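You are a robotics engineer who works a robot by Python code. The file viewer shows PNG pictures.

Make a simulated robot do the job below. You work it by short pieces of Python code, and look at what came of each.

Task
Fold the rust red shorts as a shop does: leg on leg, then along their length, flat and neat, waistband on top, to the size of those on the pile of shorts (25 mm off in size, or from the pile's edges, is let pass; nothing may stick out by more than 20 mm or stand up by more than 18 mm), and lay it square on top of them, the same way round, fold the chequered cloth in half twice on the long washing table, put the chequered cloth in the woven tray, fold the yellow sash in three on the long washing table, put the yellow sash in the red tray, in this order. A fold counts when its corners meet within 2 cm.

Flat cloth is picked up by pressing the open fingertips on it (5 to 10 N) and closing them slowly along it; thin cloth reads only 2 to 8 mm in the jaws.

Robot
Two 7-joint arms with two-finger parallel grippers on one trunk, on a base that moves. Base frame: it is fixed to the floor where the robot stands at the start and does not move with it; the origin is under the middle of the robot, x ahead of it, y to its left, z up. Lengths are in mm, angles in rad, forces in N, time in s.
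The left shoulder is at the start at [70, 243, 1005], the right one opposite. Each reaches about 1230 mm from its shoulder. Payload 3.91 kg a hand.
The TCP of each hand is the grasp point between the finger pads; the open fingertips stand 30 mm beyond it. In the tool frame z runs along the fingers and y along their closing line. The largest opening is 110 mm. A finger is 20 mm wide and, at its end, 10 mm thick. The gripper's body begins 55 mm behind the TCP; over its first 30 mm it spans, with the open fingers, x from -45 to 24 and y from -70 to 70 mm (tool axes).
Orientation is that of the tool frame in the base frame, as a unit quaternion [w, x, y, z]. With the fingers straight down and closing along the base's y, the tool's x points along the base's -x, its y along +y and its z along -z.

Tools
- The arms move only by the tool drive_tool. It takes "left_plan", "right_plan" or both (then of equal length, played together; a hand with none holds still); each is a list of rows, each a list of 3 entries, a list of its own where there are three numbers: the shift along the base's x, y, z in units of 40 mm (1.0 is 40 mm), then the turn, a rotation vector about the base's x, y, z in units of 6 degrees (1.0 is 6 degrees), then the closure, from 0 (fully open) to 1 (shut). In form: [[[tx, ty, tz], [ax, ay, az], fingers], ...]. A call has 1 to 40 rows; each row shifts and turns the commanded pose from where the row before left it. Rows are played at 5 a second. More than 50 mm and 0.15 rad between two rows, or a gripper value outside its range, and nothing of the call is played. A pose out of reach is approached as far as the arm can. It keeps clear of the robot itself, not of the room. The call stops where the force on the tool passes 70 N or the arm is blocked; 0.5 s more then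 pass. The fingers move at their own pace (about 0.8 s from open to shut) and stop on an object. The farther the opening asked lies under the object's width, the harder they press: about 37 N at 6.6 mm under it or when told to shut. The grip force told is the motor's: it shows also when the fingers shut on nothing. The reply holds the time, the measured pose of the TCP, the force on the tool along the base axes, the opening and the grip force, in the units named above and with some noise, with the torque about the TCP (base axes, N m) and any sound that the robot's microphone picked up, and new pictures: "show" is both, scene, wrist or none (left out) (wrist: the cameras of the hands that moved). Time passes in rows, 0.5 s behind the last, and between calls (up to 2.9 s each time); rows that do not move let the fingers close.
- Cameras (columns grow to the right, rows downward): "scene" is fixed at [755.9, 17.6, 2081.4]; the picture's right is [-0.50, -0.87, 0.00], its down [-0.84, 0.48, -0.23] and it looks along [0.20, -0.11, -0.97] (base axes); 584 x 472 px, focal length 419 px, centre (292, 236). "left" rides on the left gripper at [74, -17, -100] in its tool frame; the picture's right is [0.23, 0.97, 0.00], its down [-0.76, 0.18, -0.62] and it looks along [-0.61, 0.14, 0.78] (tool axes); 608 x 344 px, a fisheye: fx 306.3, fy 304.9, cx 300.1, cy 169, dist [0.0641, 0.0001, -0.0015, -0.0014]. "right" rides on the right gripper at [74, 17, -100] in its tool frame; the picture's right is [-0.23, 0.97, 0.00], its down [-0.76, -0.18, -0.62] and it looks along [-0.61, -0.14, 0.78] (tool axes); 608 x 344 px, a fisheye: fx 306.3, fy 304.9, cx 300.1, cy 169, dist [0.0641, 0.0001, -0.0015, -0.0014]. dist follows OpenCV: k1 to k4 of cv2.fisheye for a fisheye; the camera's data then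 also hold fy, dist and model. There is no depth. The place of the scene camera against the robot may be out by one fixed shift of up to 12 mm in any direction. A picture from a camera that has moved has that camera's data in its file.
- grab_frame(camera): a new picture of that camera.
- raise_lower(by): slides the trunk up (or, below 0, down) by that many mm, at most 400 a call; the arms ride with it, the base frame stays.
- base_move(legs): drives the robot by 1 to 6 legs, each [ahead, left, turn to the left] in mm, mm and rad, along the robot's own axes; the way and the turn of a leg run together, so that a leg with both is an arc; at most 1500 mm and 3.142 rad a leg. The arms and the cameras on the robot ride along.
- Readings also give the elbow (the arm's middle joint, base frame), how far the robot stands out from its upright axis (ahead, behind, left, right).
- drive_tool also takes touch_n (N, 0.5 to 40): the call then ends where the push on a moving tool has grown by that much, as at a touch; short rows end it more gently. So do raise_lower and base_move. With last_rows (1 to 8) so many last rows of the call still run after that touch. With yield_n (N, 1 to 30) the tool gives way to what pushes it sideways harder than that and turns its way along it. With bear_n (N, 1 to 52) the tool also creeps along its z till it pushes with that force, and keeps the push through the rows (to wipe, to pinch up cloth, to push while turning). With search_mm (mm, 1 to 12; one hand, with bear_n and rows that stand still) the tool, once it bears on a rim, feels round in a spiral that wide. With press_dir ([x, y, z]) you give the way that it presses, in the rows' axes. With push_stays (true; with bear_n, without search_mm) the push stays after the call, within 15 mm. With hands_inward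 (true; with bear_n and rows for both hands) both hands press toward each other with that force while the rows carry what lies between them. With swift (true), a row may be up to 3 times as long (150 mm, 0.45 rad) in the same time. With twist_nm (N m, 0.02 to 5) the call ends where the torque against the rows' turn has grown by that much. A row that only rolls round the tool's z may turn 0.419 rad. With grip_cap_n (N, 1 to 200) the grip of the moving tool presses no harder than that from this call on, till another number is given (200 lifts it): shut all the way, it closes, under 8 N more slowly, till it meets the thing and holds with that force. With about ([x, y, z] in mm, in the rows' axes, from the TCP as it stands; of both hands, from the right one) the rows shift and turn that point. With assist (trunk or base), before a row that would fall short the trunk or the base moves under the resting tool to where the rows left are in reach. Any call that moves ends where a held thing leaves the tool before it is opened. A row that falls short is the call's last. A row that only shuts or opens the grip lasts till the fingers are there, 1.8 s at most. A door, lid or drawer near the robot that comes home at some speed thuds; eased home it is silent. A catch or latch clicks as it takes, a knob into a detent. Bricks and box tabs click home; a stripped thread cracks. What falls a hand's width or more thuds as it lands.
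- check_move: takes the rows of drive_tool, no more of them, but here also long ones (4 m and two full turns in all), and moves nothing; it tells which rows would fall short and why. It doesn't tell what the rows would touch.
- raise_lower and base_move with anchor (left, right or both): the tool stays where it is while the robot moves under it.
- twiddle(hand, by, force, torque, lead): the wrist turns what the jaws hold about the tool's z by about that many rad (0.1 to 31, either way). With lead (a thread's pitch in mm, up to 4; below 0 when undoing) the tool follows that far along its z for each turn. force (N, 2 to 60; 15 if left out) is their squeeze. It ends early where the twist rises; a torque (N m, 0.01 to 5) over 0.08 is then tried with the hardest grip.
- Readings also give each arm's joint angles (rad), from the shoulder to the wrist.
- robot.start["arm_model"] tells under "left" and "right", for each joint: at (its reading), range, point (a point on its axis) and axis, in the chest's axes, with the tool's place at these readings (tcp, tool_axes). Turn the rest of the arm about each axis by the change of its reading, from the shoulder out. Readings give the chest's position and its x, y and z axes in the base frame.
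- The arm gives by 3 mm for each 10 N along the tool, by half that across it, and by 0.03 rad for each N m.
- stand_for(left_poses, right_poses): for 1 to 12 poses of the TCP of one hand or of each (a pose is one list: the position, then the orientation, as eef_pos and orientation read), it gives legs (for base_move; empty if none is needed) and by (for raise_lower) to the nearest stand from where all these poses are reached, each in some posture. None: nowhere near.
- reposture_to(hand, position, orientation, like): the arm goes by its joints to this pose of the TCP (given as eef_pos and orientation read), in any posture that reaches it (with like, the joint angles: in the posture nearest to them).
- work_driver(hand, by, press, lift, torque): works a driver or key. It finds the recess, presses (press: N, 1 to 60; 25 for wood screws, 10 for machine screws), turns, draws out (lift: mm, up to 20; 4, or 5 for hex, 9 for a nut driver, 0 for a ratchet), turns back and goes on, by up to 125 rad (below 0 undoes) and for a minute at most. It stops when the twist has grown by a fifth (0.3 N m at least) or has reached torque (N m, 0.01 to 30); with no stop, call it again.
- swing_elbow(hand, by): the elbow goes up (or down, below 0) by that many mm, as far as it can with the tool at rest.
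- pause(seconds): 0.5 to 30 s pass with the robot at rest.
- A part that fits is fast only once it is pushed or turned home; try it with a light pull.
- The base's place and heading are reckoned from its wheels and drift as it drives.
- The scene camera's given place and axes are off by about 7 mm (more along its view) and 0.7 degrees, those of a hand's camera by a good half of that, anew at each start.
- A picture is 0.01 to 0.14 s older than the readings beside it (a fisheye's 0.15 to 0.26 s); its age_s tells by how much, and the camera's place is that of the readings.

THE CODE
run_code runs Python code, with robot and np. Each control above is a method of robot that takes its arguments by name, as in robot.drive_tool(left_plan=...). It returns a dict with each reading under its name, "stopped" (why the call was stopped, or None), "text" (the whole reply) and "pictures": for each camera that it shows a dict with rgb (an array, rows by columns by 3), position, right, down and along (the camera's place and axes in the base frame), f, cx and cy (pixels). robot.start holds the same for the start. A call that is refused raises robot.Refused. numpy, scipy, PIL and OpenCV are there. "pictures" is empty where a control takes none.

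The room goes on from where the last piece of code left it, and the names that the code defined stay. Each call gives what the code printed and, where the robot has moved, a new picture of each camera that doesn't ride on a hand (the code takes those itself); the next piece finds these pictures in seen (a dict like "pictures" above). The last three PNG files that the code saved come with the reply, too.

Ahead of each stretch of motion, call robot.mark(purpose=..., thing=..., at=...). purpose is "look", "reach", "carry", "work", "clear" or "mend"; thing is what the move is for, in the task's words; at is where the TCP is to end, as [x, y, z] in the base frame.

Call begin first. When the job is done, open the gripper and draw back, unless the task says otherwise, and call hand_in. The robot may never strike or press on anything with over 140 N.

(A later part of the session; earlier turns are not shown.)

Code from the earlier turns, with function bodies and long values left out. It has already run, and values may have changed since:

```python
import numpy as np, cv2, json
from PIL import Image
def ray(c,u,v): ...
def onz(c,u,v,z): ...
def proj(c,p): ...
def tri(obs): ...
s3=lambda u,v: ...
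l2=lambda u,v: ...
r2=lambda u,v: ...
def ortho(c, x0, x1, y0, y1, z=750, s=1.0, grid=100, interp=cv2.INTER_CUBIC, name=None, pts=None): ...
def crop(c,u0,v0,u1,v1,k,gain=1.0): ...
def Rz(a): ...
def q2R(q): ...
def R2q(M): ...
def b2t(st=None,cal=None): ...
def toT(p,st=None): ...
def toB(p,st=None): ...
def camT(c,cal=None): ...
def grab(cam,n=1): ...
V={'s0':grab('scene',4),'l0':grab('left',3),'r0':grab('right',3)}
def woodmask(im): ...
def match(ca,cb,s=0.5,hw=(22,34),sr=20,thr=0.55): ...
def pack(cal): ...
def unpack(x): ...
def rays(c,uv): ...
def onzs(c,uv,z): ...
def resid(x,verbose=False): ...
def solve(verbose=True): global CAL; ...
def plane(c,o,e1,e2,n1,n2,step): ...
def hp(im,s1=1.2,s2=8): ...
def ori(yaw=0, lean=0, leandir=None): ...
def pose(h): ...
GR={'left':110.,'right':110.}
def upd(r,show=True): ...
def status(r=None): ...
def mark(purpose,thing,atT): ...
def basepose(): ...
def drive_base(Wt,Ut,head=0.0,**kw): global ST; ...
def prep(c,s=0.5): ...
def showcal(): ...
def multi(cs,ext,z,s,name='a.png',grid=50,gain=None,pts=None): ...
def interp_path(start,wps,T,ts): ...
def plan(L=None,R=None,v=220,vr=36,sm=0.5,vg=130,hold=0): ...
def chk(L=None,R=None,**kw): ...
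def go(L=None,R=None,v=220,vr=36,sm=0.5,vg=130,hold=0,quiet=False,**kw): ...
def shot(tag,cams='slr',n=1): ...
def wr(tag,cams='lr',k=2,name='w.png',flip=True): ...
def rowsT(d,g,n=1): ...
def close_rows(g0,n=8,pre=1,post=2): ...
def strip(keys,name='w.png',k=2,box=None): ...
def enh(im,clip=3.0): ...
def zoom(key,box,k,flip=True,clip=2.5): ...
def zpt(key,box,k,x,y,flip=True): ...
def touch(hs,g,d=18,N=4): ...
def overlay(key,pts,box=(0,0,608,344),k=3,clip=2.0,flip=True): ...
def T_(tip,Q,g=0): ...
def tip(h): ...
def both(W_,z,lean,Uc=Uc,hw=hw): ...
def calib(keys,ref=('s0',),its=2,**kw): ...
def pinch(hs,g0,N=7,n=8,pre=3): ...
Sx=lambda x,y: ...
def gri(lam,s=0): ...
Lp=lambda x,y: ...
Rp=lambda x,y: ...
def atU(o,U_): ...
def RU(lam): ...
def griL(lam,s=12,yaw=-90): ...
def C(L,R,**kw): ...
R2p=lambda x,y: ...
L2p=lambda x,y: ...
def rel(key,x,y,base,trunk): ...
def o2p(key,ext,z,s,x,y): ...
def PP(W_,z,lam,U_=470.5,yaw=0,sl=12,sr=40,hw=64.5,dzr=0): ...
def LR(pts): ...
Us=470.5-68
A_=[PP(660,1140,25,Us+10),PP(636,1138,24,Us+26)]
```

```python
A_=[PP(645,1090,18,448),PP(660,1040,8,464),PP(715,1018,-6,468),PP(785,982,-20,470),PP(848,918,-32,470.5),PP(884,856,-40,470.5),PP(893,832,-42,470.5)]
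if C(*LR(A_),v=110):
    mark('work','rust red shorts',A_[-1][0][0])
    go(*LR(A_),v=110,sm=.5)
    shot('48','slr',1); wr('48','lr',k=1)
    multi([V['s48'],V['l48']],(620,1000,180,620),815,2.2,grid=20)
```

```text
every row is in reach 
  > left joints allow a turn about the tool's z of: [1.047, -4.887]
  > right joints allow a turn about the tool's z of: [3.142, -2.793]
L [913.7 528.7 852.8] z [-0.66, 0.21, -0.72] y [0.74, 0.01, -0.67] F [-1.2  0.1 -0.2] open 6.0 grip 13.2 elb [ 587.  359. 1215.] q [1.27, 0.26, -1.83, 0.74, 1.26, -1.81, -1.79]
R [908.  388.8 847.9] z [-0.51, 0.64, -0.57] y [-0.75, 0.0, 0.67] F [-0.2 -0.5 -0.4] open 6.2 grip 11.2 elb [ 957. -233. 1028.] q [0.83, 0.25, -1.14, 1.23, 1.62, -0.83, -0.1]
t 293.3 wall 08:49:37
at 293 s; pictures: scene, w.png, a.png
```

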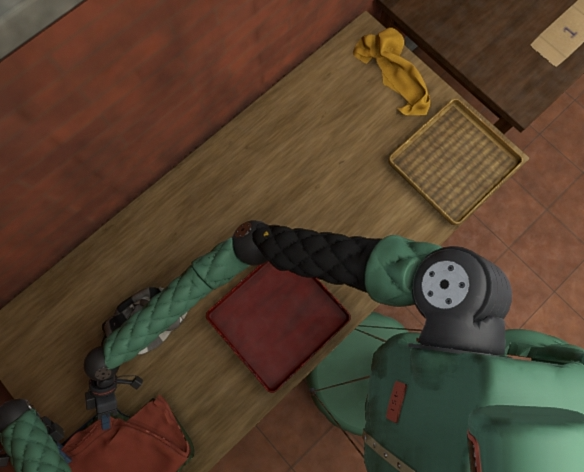

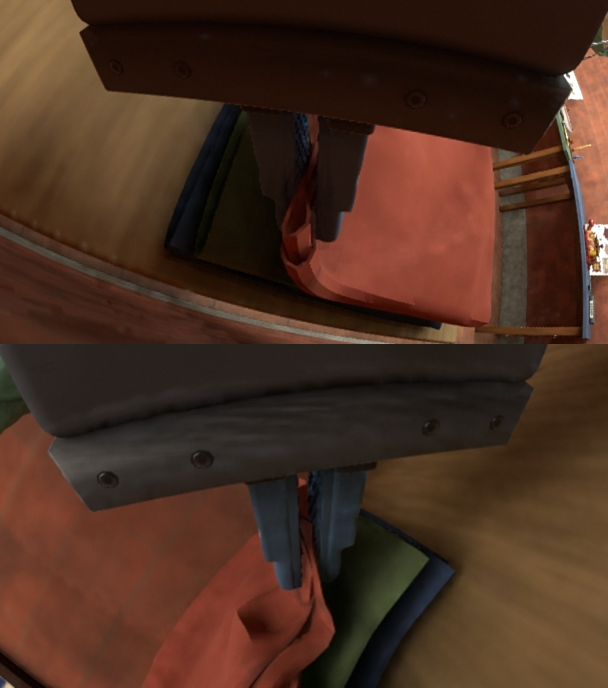

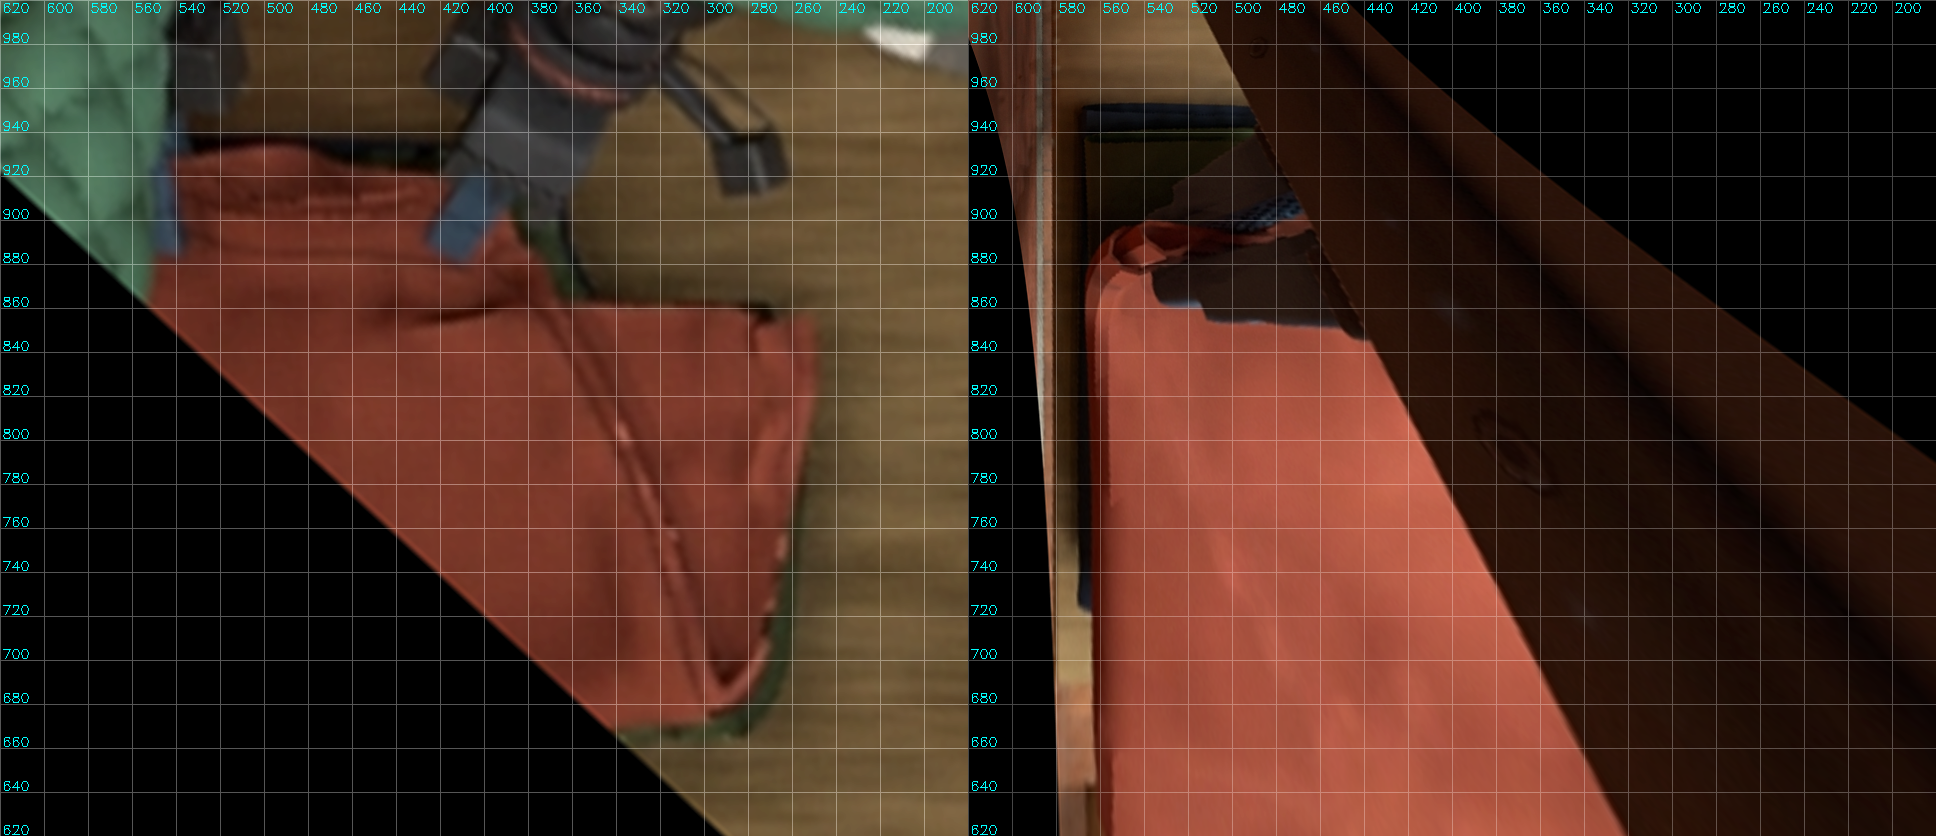

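```python
QL=griL(-44,12);QR=gri(-44,40)
Lw=[T_([896,534,825],QL,0),T_([896,534,826],QL,24),T_([950,526,838],QL,30),T_([965,490,900],griL(-30,12),40)]
Rw=[T_([897,402,825],QR,0),T_([897,402,826],QR,24),T_([945,372,842],QR,30),T_([955,340,915],gri(-30,36),40)]
if C(Lw,Rw,v=80):
    mark('clear','rust red shorts',Lw[-1][0])
    go(Lw,Rw,v=[50,50,70,150],vg=60,sm=.3)
    shot('49','slr',2); wr('49','lr',k=2)
    multi([V['s49'],V['l49']],(620,1000,180,620),818,2.2,grid=20)
```

```text
every row is in reach 
  > left hand out of reach, approached as far as the arm can: row 8 (row 8: the arm is stretched; short by 6.0 mm and 0.0 rad)
  > left joints allow a turn about the tool's z of: [0.873, -5.061]
  > right joints allow a turn about the tool's z of: [3.665, -2.793]
L [960.1 522.2 859.2] z [-0.68, 0.2, -0.7] y [0.72, -0.0, -0.7] F [ 0.3  0.2 -0.7] open 30.1 grip 0.0 elb [ 654.  292. 1200.] q [1.25, 0.09, -1.82, 0.44, 1.25, -1.82, -1.94]
R [956.1 356.  859. ] z [-0.53, 0.64, -0.56] y [-0.73, 0.0, 0.69] F [-0.1  0.5  1.1] open 34.7 grip 3.3 elb [ 974. -265. 1032.] q [0.82, 0.31, -1.09, 1.24, 1.69, -0.89, -0.15]
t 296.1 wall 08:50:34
at 296 s; pictures: scene, w.png, a.png
```

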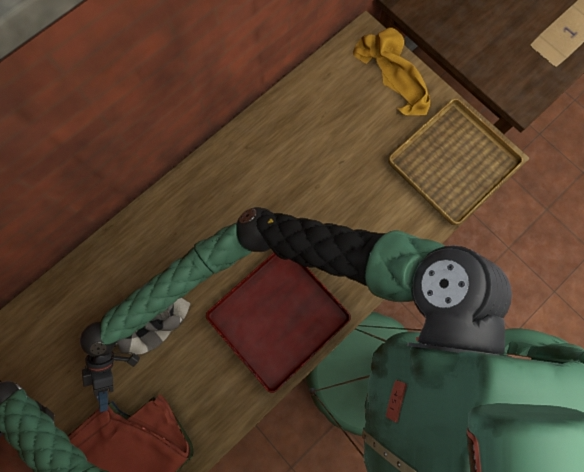

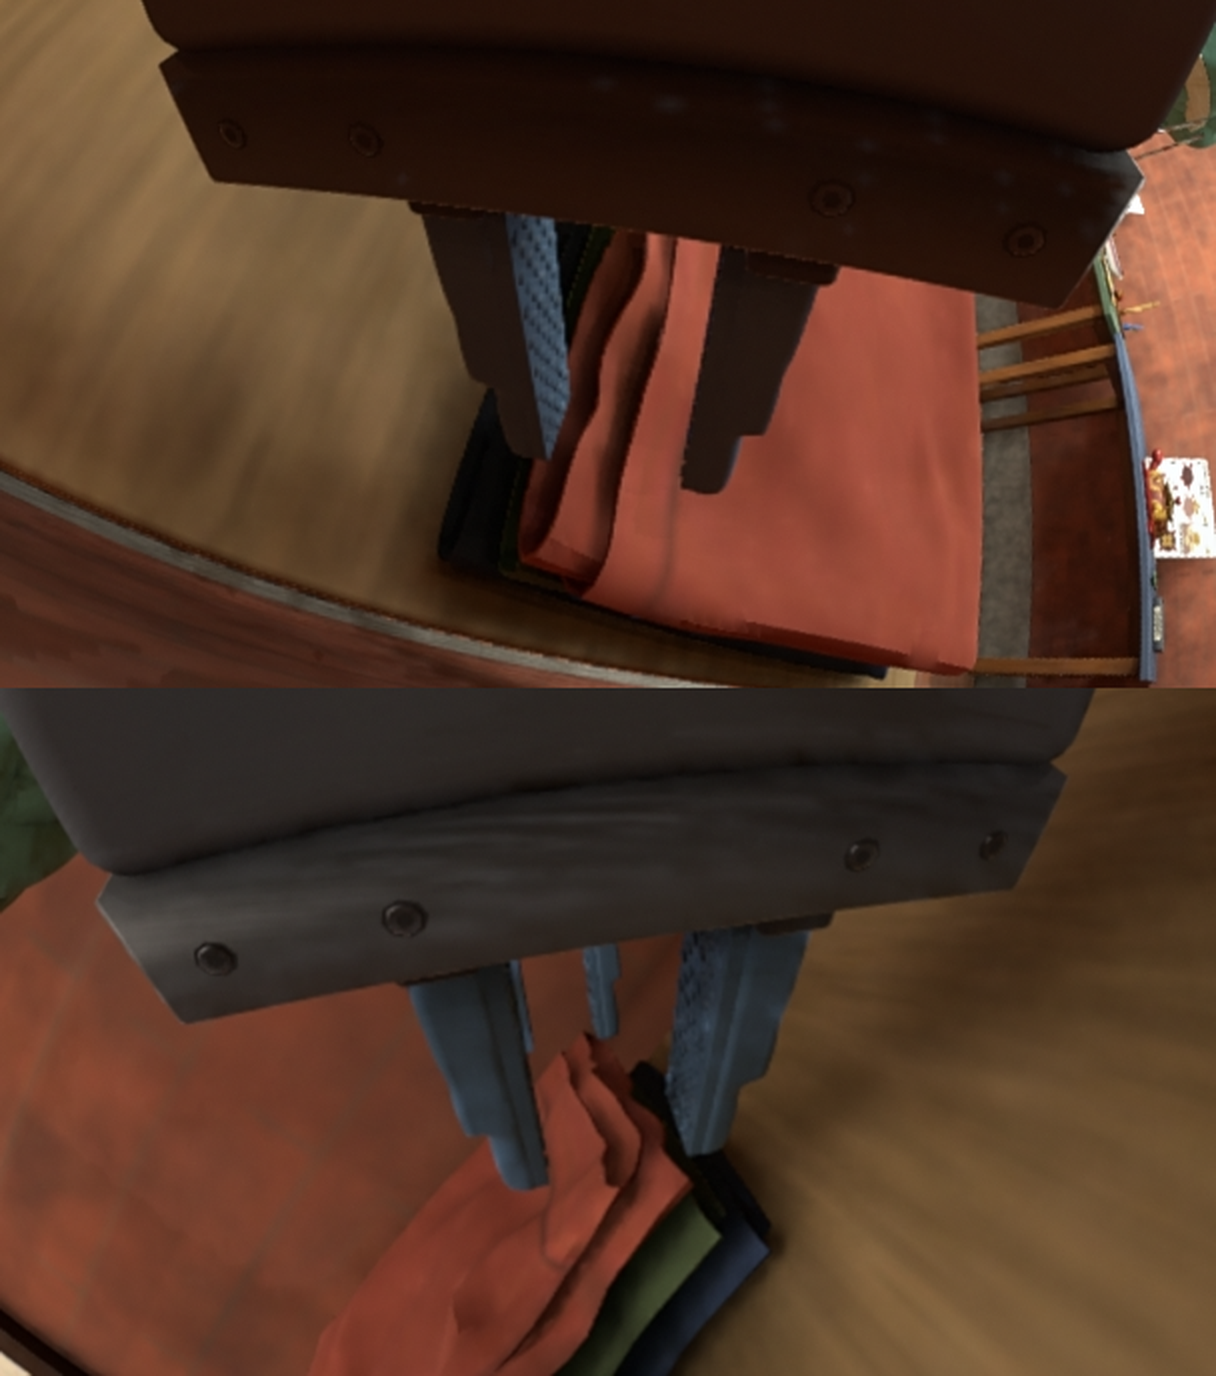

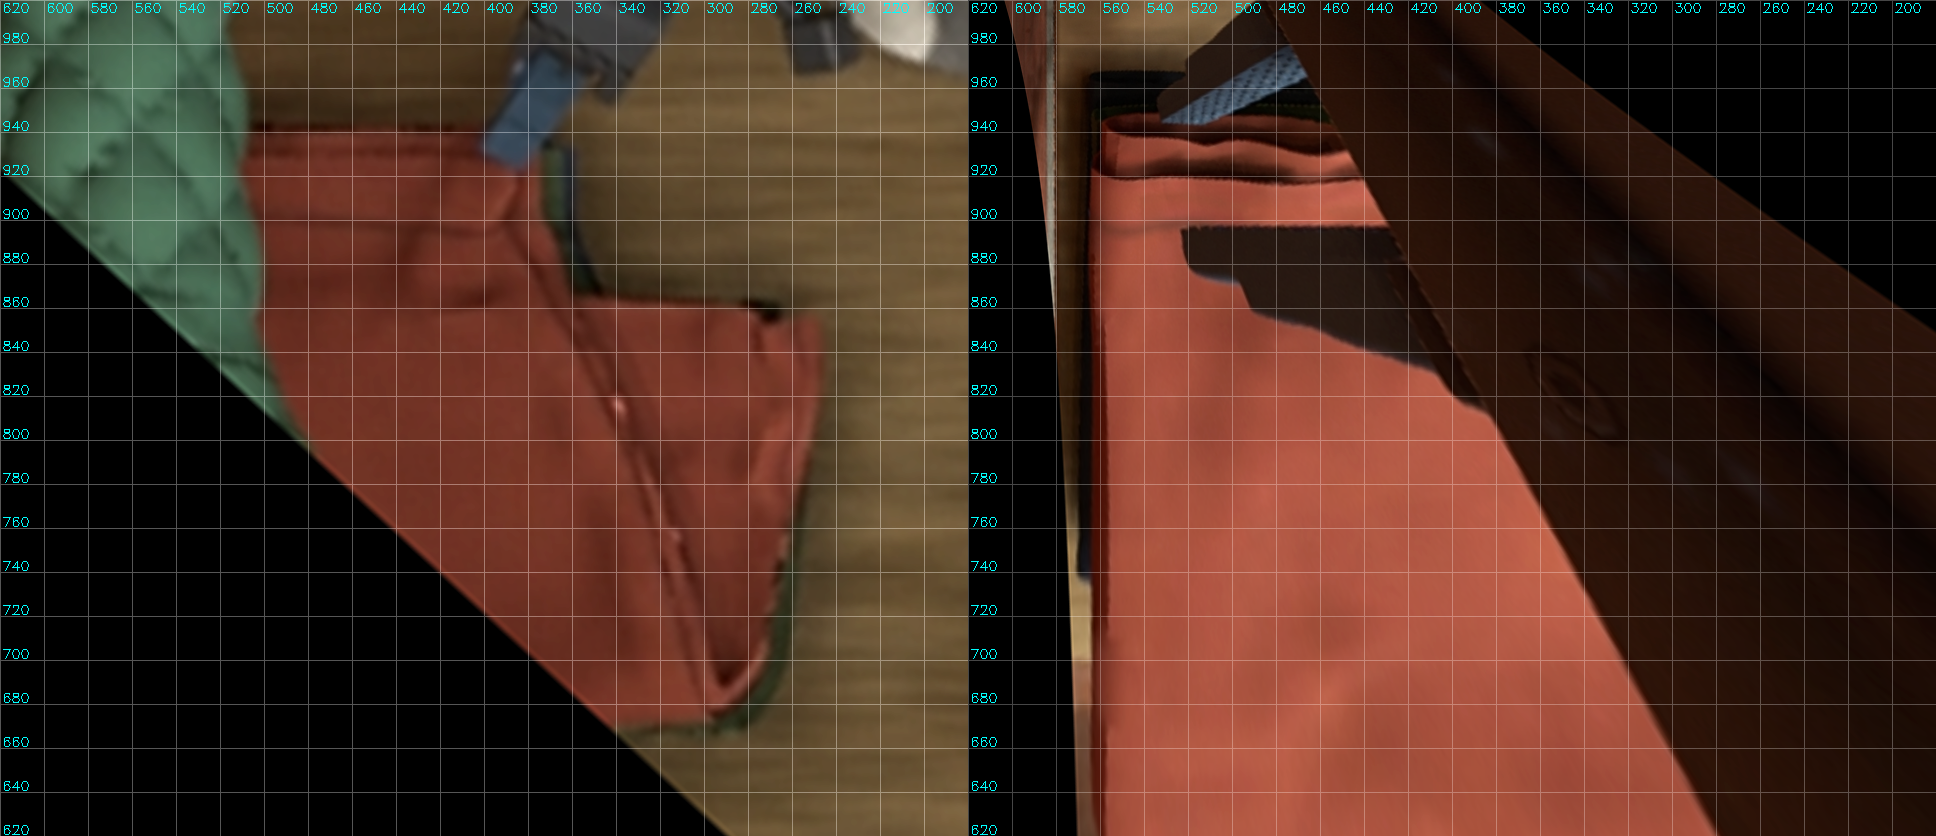

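```python
GR['left']=30;GR['right']=35
Lw=[T_([935,505,890],griL(-32,12),40),T_([880,490,1000],griL(-8,12),80),T_([850,480,1120],griL(5,14),110)]
Rw=[T_([950,345,910],gri(-32,36),45),T_([900,230,980],gri(-12,22),80),T_([820,130,1000],gri(0,10),110)]
if C(Lw,Rw,v=180):
    mark('clear','rust red shorts',Lw[-1][0])
    go(Lw,Rw,v=180)
    shot('50','slr',3); wr('50','lr',k=2)
    multi([V['s50'],V['l50'],V['r50']],(620,980,220,600),818,1.7,grid=20)
```

```text
every row is in reach 
  > left joints allow a turn about the tool's z of: [1.571, -4.538]
  > right joints allow a turn about the tool's z of: [2.618, -3.84]
L [ 846.2  470.2 1147.5] z [0.09, 0.24, -0.97] y [1.0, 0.0, 0.09] F [-0.5  0.6  0.2] open 108.5 grip 0.0 elb [ 327.  492. 1347.] q [1.48, 0.84, -1.52, 1.77, 1.24, -1.53, -1.32]
R [ 820.8  120.8 1029.5] z [-0.0, 0.18, -0.98] y [-1.0, 0.0, 0.01] F [-1.2 -0.1 -0.8] open 108.7 grip 0.1 elb [1086. -337. 1195.] q [1.17, 0.58, -1.46, 2.14, 1.11, -1.51, 0.65]
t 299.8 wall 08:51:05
at 300 s; pictures: scene, w.png, a.png
```

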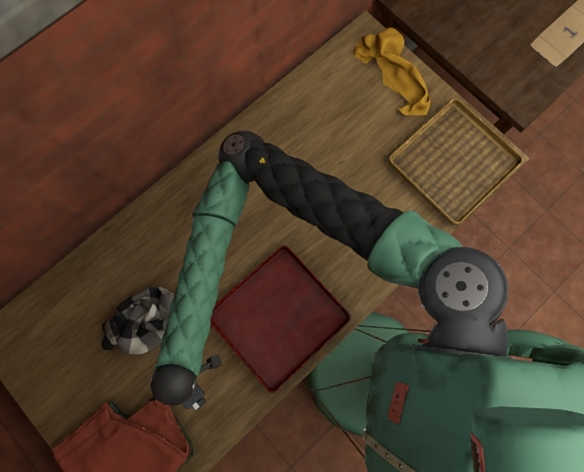

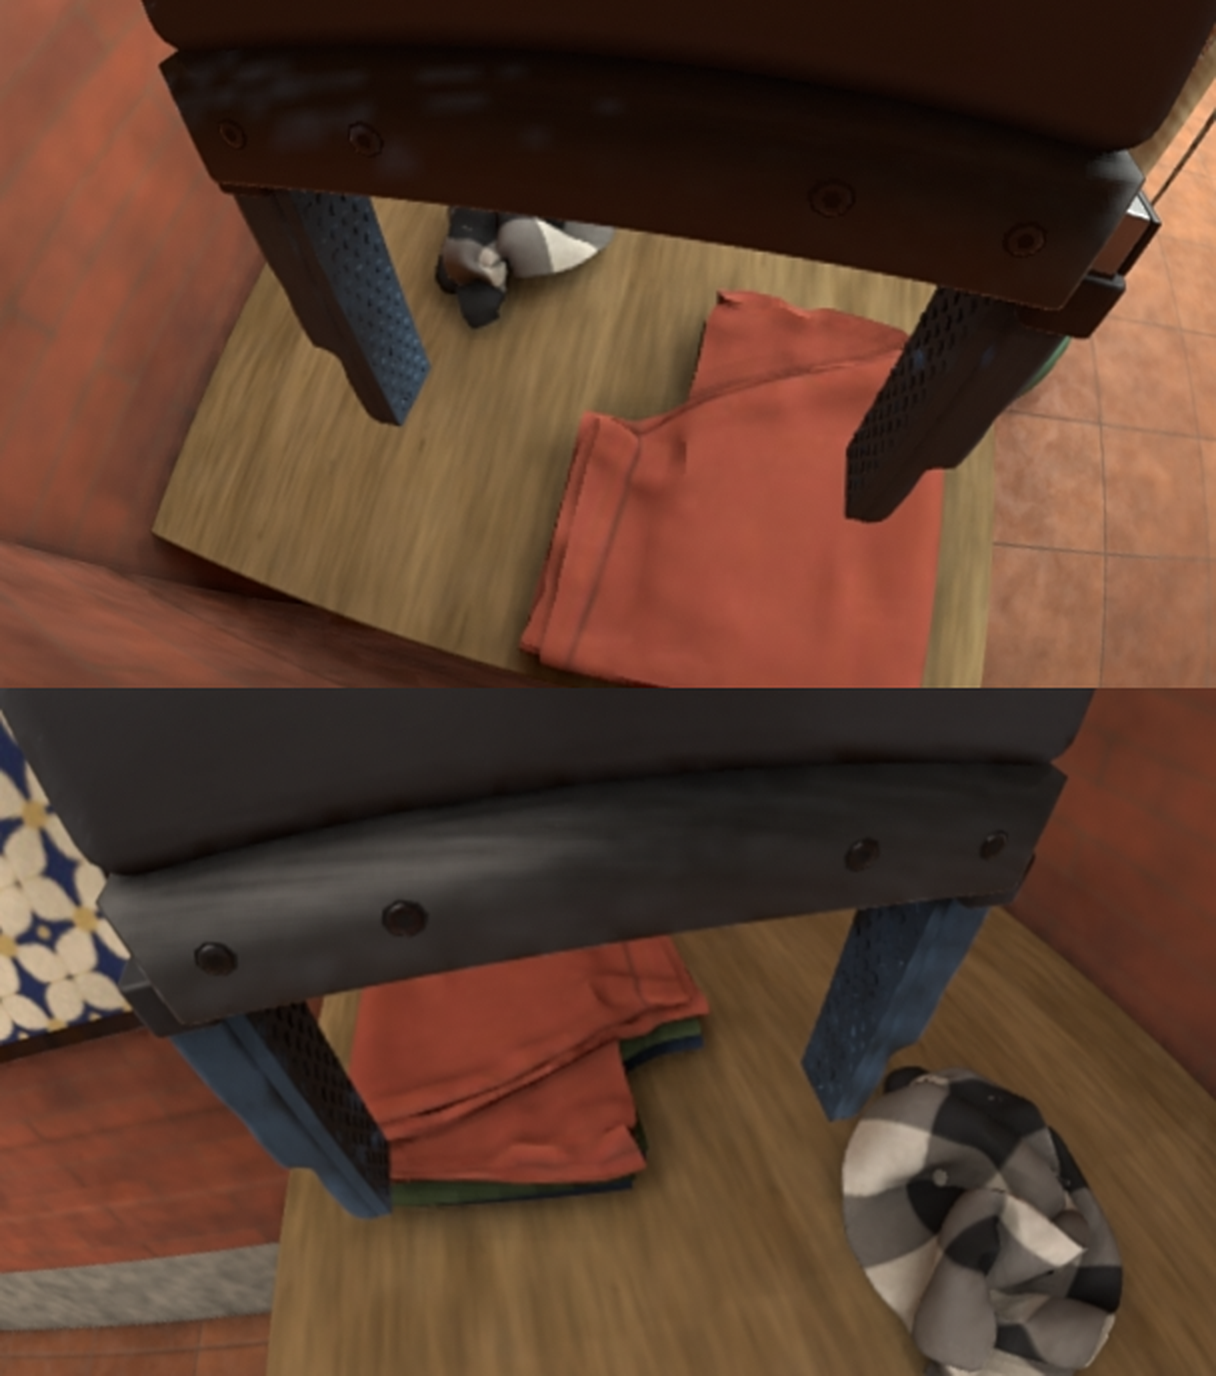

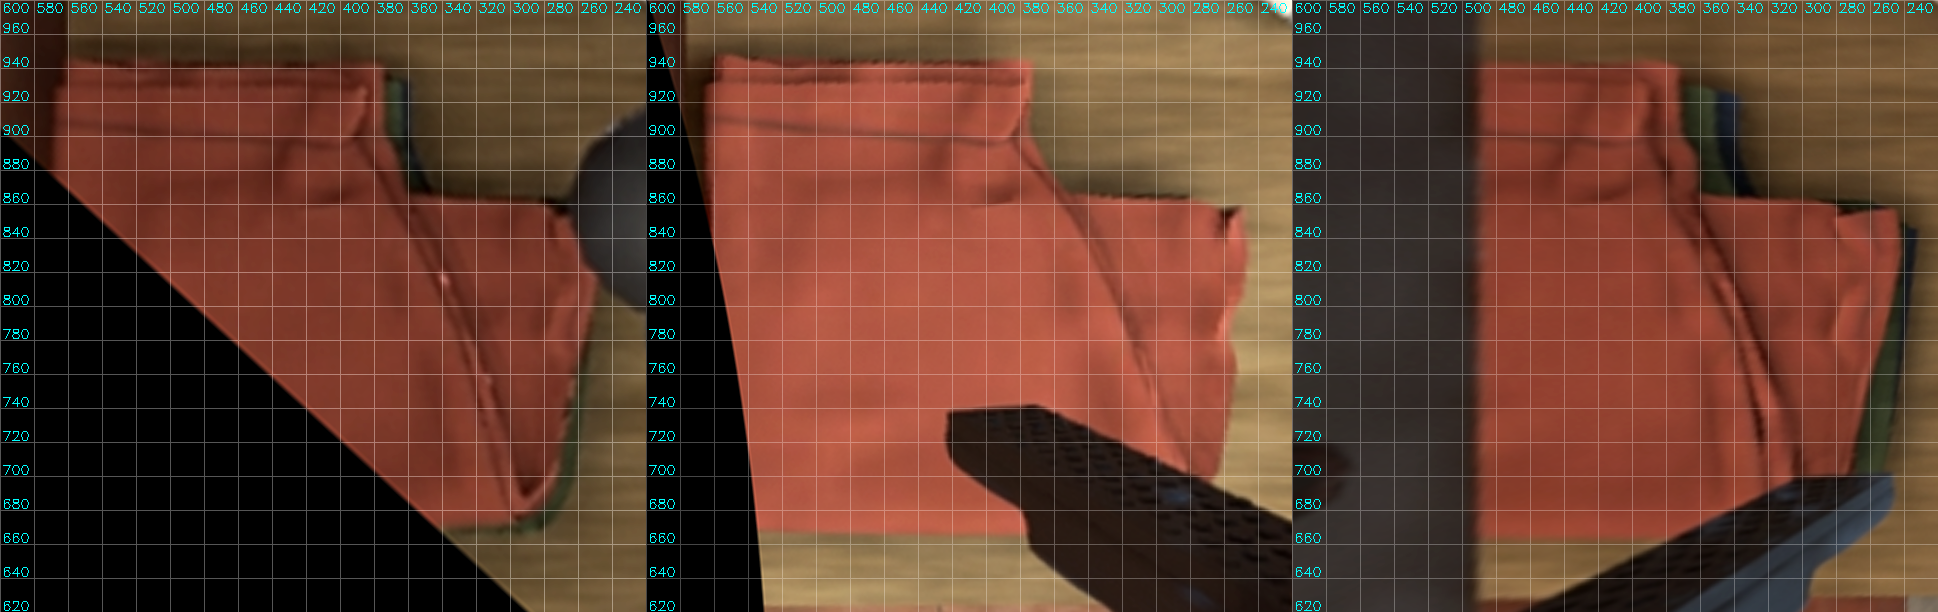

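```python
def sil(key,pts,Us):
    out=[]
    for x,y in pts:
        c,u,v=zpt(key,(0,0),2,x,y); d=ray(c,u,v)
        q=c['position']+d*(690-c['position'][0])/d[0]
        out.append(q.round(1).tolist())
    return out
print('l49 fold silhouette at W=690',sil('l49',[(975,310),(980,400),(982,500),(980,600),(975,665)],None))
print('l48',sil('l48',[(984,310),(988,400),(990,500),(985,600),(980,640)],None))
E=(620,980,220,600)
def m3(pts):
    return tri([o2p(k,E,818,1.7,x-off,y) for k,off,(x,y) in zip(['s50','l50','r50'],[0,646,1292],pts) if x is not None])
print('waist corner top',m3([(366,88),(1022,85),(1645,85)]))
print('waist corner low',m3([(384,65),(1031,62),(1678,64)]))
print('band seam end',m3([(348,145),(1005,145),(1630,147)]))
print('hem corner',m3([(None,None),(1242,208),(1897,210)]))
print('hem curl',m3([(562,215),(1222,222),(1838,217)]))
print('left top corner',m3([(55,88),(707,85),(None,None)]))
print('left low corner',m3([(68,58),(722,55),(None,None)]))
Image.fromarray(np.hstack([zoom('r50',(160,115,370,275),5),zoom('l50',(290,135,470,295),5)])).save('a.png')
```

```text
l49 fold silhouette at W=690 [[690.0, 346.9, 846.3], [690.0, 409.6, 845.8], [690.0, 470.2, 846.0], [690.0, 525.0, 846.7], [690.0, 558.8, 846.6]]
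l48 [[690.0, 386.2, 848.1], [690.0, 439.7, 847.6], [690.0, 491.8, 848.2], [690.0, 538.8, 847.9], [690.0, 556.9, 847.0]]
waist corner top (array([926.7, 381.2, 826.8]), [np.float64(0.4), np.float64(0.8), np.float64(0.7)])
waist corner low (array([942.3, 373.4, 817.9]), [np.float64(0.9), np.float64(0.9), np.float64(0.4)])
band seam end (array([892.4, 391.2, 826.2]), [np.float64(1.0), np.float64(0.7), np.float64(1.6)])
hem corner (array([857.3, 246.7, 813.9]), [np.float64(0.4), np.float64(0.4)])
hem curl (array([850.2, 266.9, 830. ]), [np.float64(2.6), np.float64(2.0), np.float64(1.3)])
left top corner (array([927.2, 562.8, 826.3]), [np.float64(0.5), np.float64(0.5)])
left low corner (array([944.1, 554. , 828.4]), [np.float64(0.3), np.float64(0.3)])
at 300 s; pictures: a.png
```

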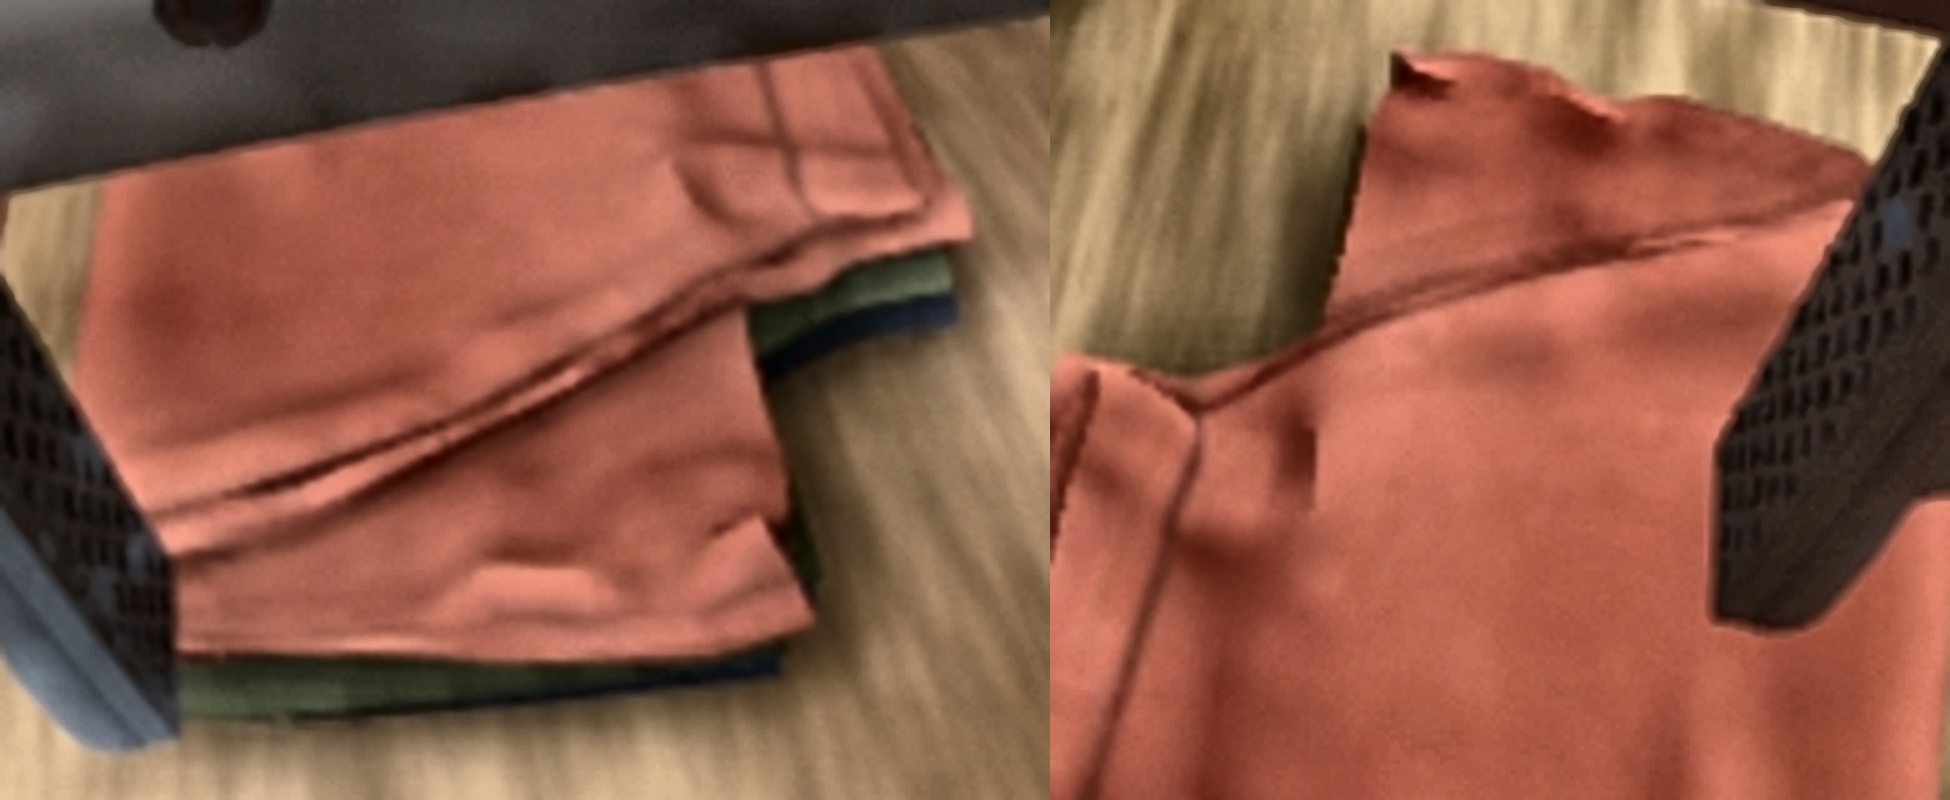

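```python
Lw=[T_([740,480,980],ori(-35,4,90),110),T_([688,480,885],ori(0),110)]
Rw=[([760,135,950],ori(90,32),110),([705,150,885],ori(90,55),110)]
if C(Lw,Rw,v=200):
    mark('reach','rust red shorts',[688,480,850])
    go(Lw,Rw,v=200,vr=40)
    shot('51','slr',2); wr('51','lr',k=2)
    def side(key,U_,name=None,ext=(640,960,780,880),s=5):
        c=camT(V[key]); Wg=ext[0]+(np.arange(int((ext[1]-ext[0])*s))+.5)/s; Zg=ext[3]-(np.arange(int((ext[3]-ext[2])*s))+.5)/s
        Z,Wm=np.meshgrid(Zg,Wg,indexing='ij'); uv=proj(c,np.stack([Wm,np.full_like(Wm,U_),Z],-1)).astype(np.float32)
        im=enh(cv2.remap(c['rgb'],uv[...,0],uv[...,1],cv2.INTER_CUBIC),2).copy()
        for z in range(ext[2],ext[3],10):
            r=int((ext[3]-z)*s); cv2.line(im,(0,r),(40,r),(0,255,255),1); cv2.putText(im,str(z),(42,r+4),0,.45,(0,255,255),1)
            for x in range(100,im.shape[1],50): cv2.circle(im,(x,r),1,(255,255,255),-1)
        for w in range(ext[0],ext[1],20): cv2.putText(im,str(w),(int((w-ext[0])*s),12),0,.45,(0,255,255),1)
        return im
    Image.fromarray(side('r51',295)).save('a.png')
```

```text
every row is in reach 
  > left joints allow a turn about the tool's z of: [2.967, -2.967]
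  > right joints allow a turn about the tool's z of: [3.142, -5.236]
L [687.4 479.5 917. ] z [-0.0, 0.0, -1.0] y [0.0, 1.0, 0.0] F [-0.1 -0.8 -1.2] open 108.5 grip 0.0 elb [ 199.  478. 1243.] q [1.12, 1.03, -1.48, 1.79, 1.27, -1.33, 0.08]
R [705.6 153.2 887.4] z [0.0, 0.82, -0.57] y [-1.0, 0.0, -0.0] F [0.4 0.4 0.4] open 108.7 grip 0.1 elb [ 984. -423. 1010.] q [0.69, 0.57, -1.5, 2.14, 0.02, -0.88, 0.9]
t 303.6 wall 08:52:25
at 304 s; pictures: scene, w.png, a.png
```

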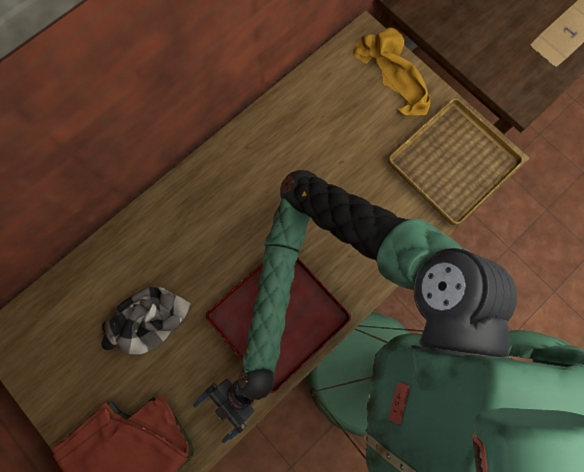

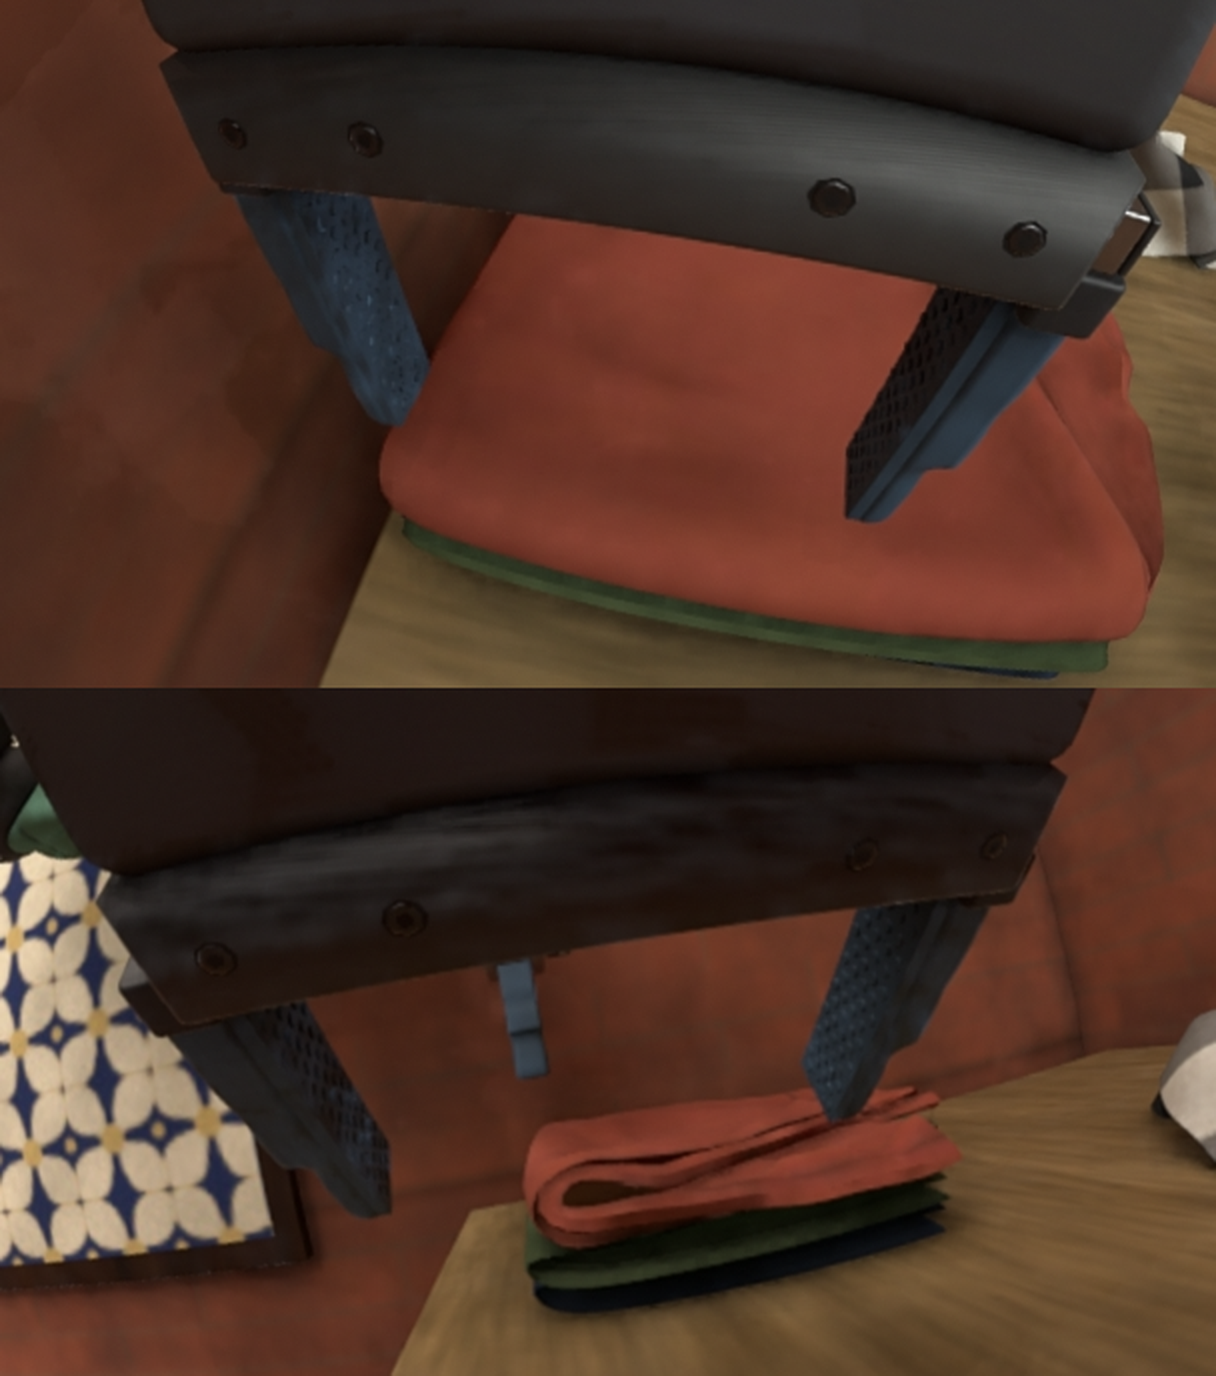

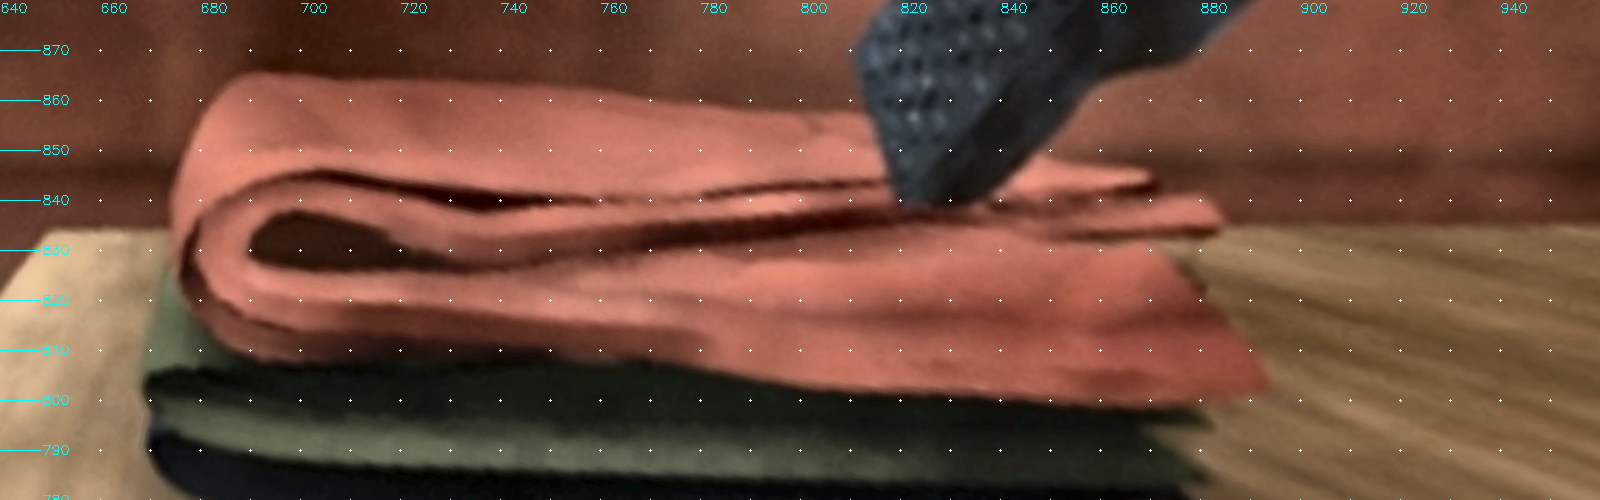

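```python
mark('work','rust red shorts',[688,480,850])
go(L=[T_([688,480,836],ori(0),110)],v=100,sm=.3,quiet=True)
r=upd(robot.drive_tool(left_plan=rowsT([0,0,-24],110,6),touch_n=14)); print(tip('left'))
shot('52','r')
go(L=[T_([688,480,868],ori(0),110),T_([688,440,868],ori(0),110)],v=120,sm=.3,quiet=True)
shot('53','lr')
Image.fromarray(np.vstack([side(k,295,ext=(640,900,790,890),s=5) for k in ['r51','r52','r53']])).save('a.png'); wr('53','l',k=2)
```

```text
STOPPED: stopped in row 6 (left hand): the force on the tool changed by as much as was asked; the commanded pose now lies on the row's line, as far along as the tool got
  > left joints allow a turn about the tool's z of: [3.142, -2.967]
  > stopped in row 6 (left hand): the force on the tool changed by as much as was asked; the commanded pose now lies on the row's line, as far along as the tool got
L [687.9 481.6 854.6] z [-0.0, 0.0, -1.0] y [-0.0, 1.0, 0.0] F [-0.8  0.1  5.2] open 108.4 grip 0.1 elb [ 212.  471. 1218.] q [1.06, 0.99, -1.51, 1.71, 1.23, -1.25, 0.07]
R [705.2 153.6 885.5] z [0.0, 0.82, -0.57] y [-1.0, 0.0, -0.0] F [ 0.6 -0.4 -0.8] open 108.7 grip 0.1 elb [ 984. -419. 1012.] q [0.69, 0.57, -1.5, 2.13, 0.02, -0.88, 0.9]
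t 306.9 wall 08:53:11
[687.8 481.7 824.6]
at 308 s; pictures: scene, a.png, w.png
```

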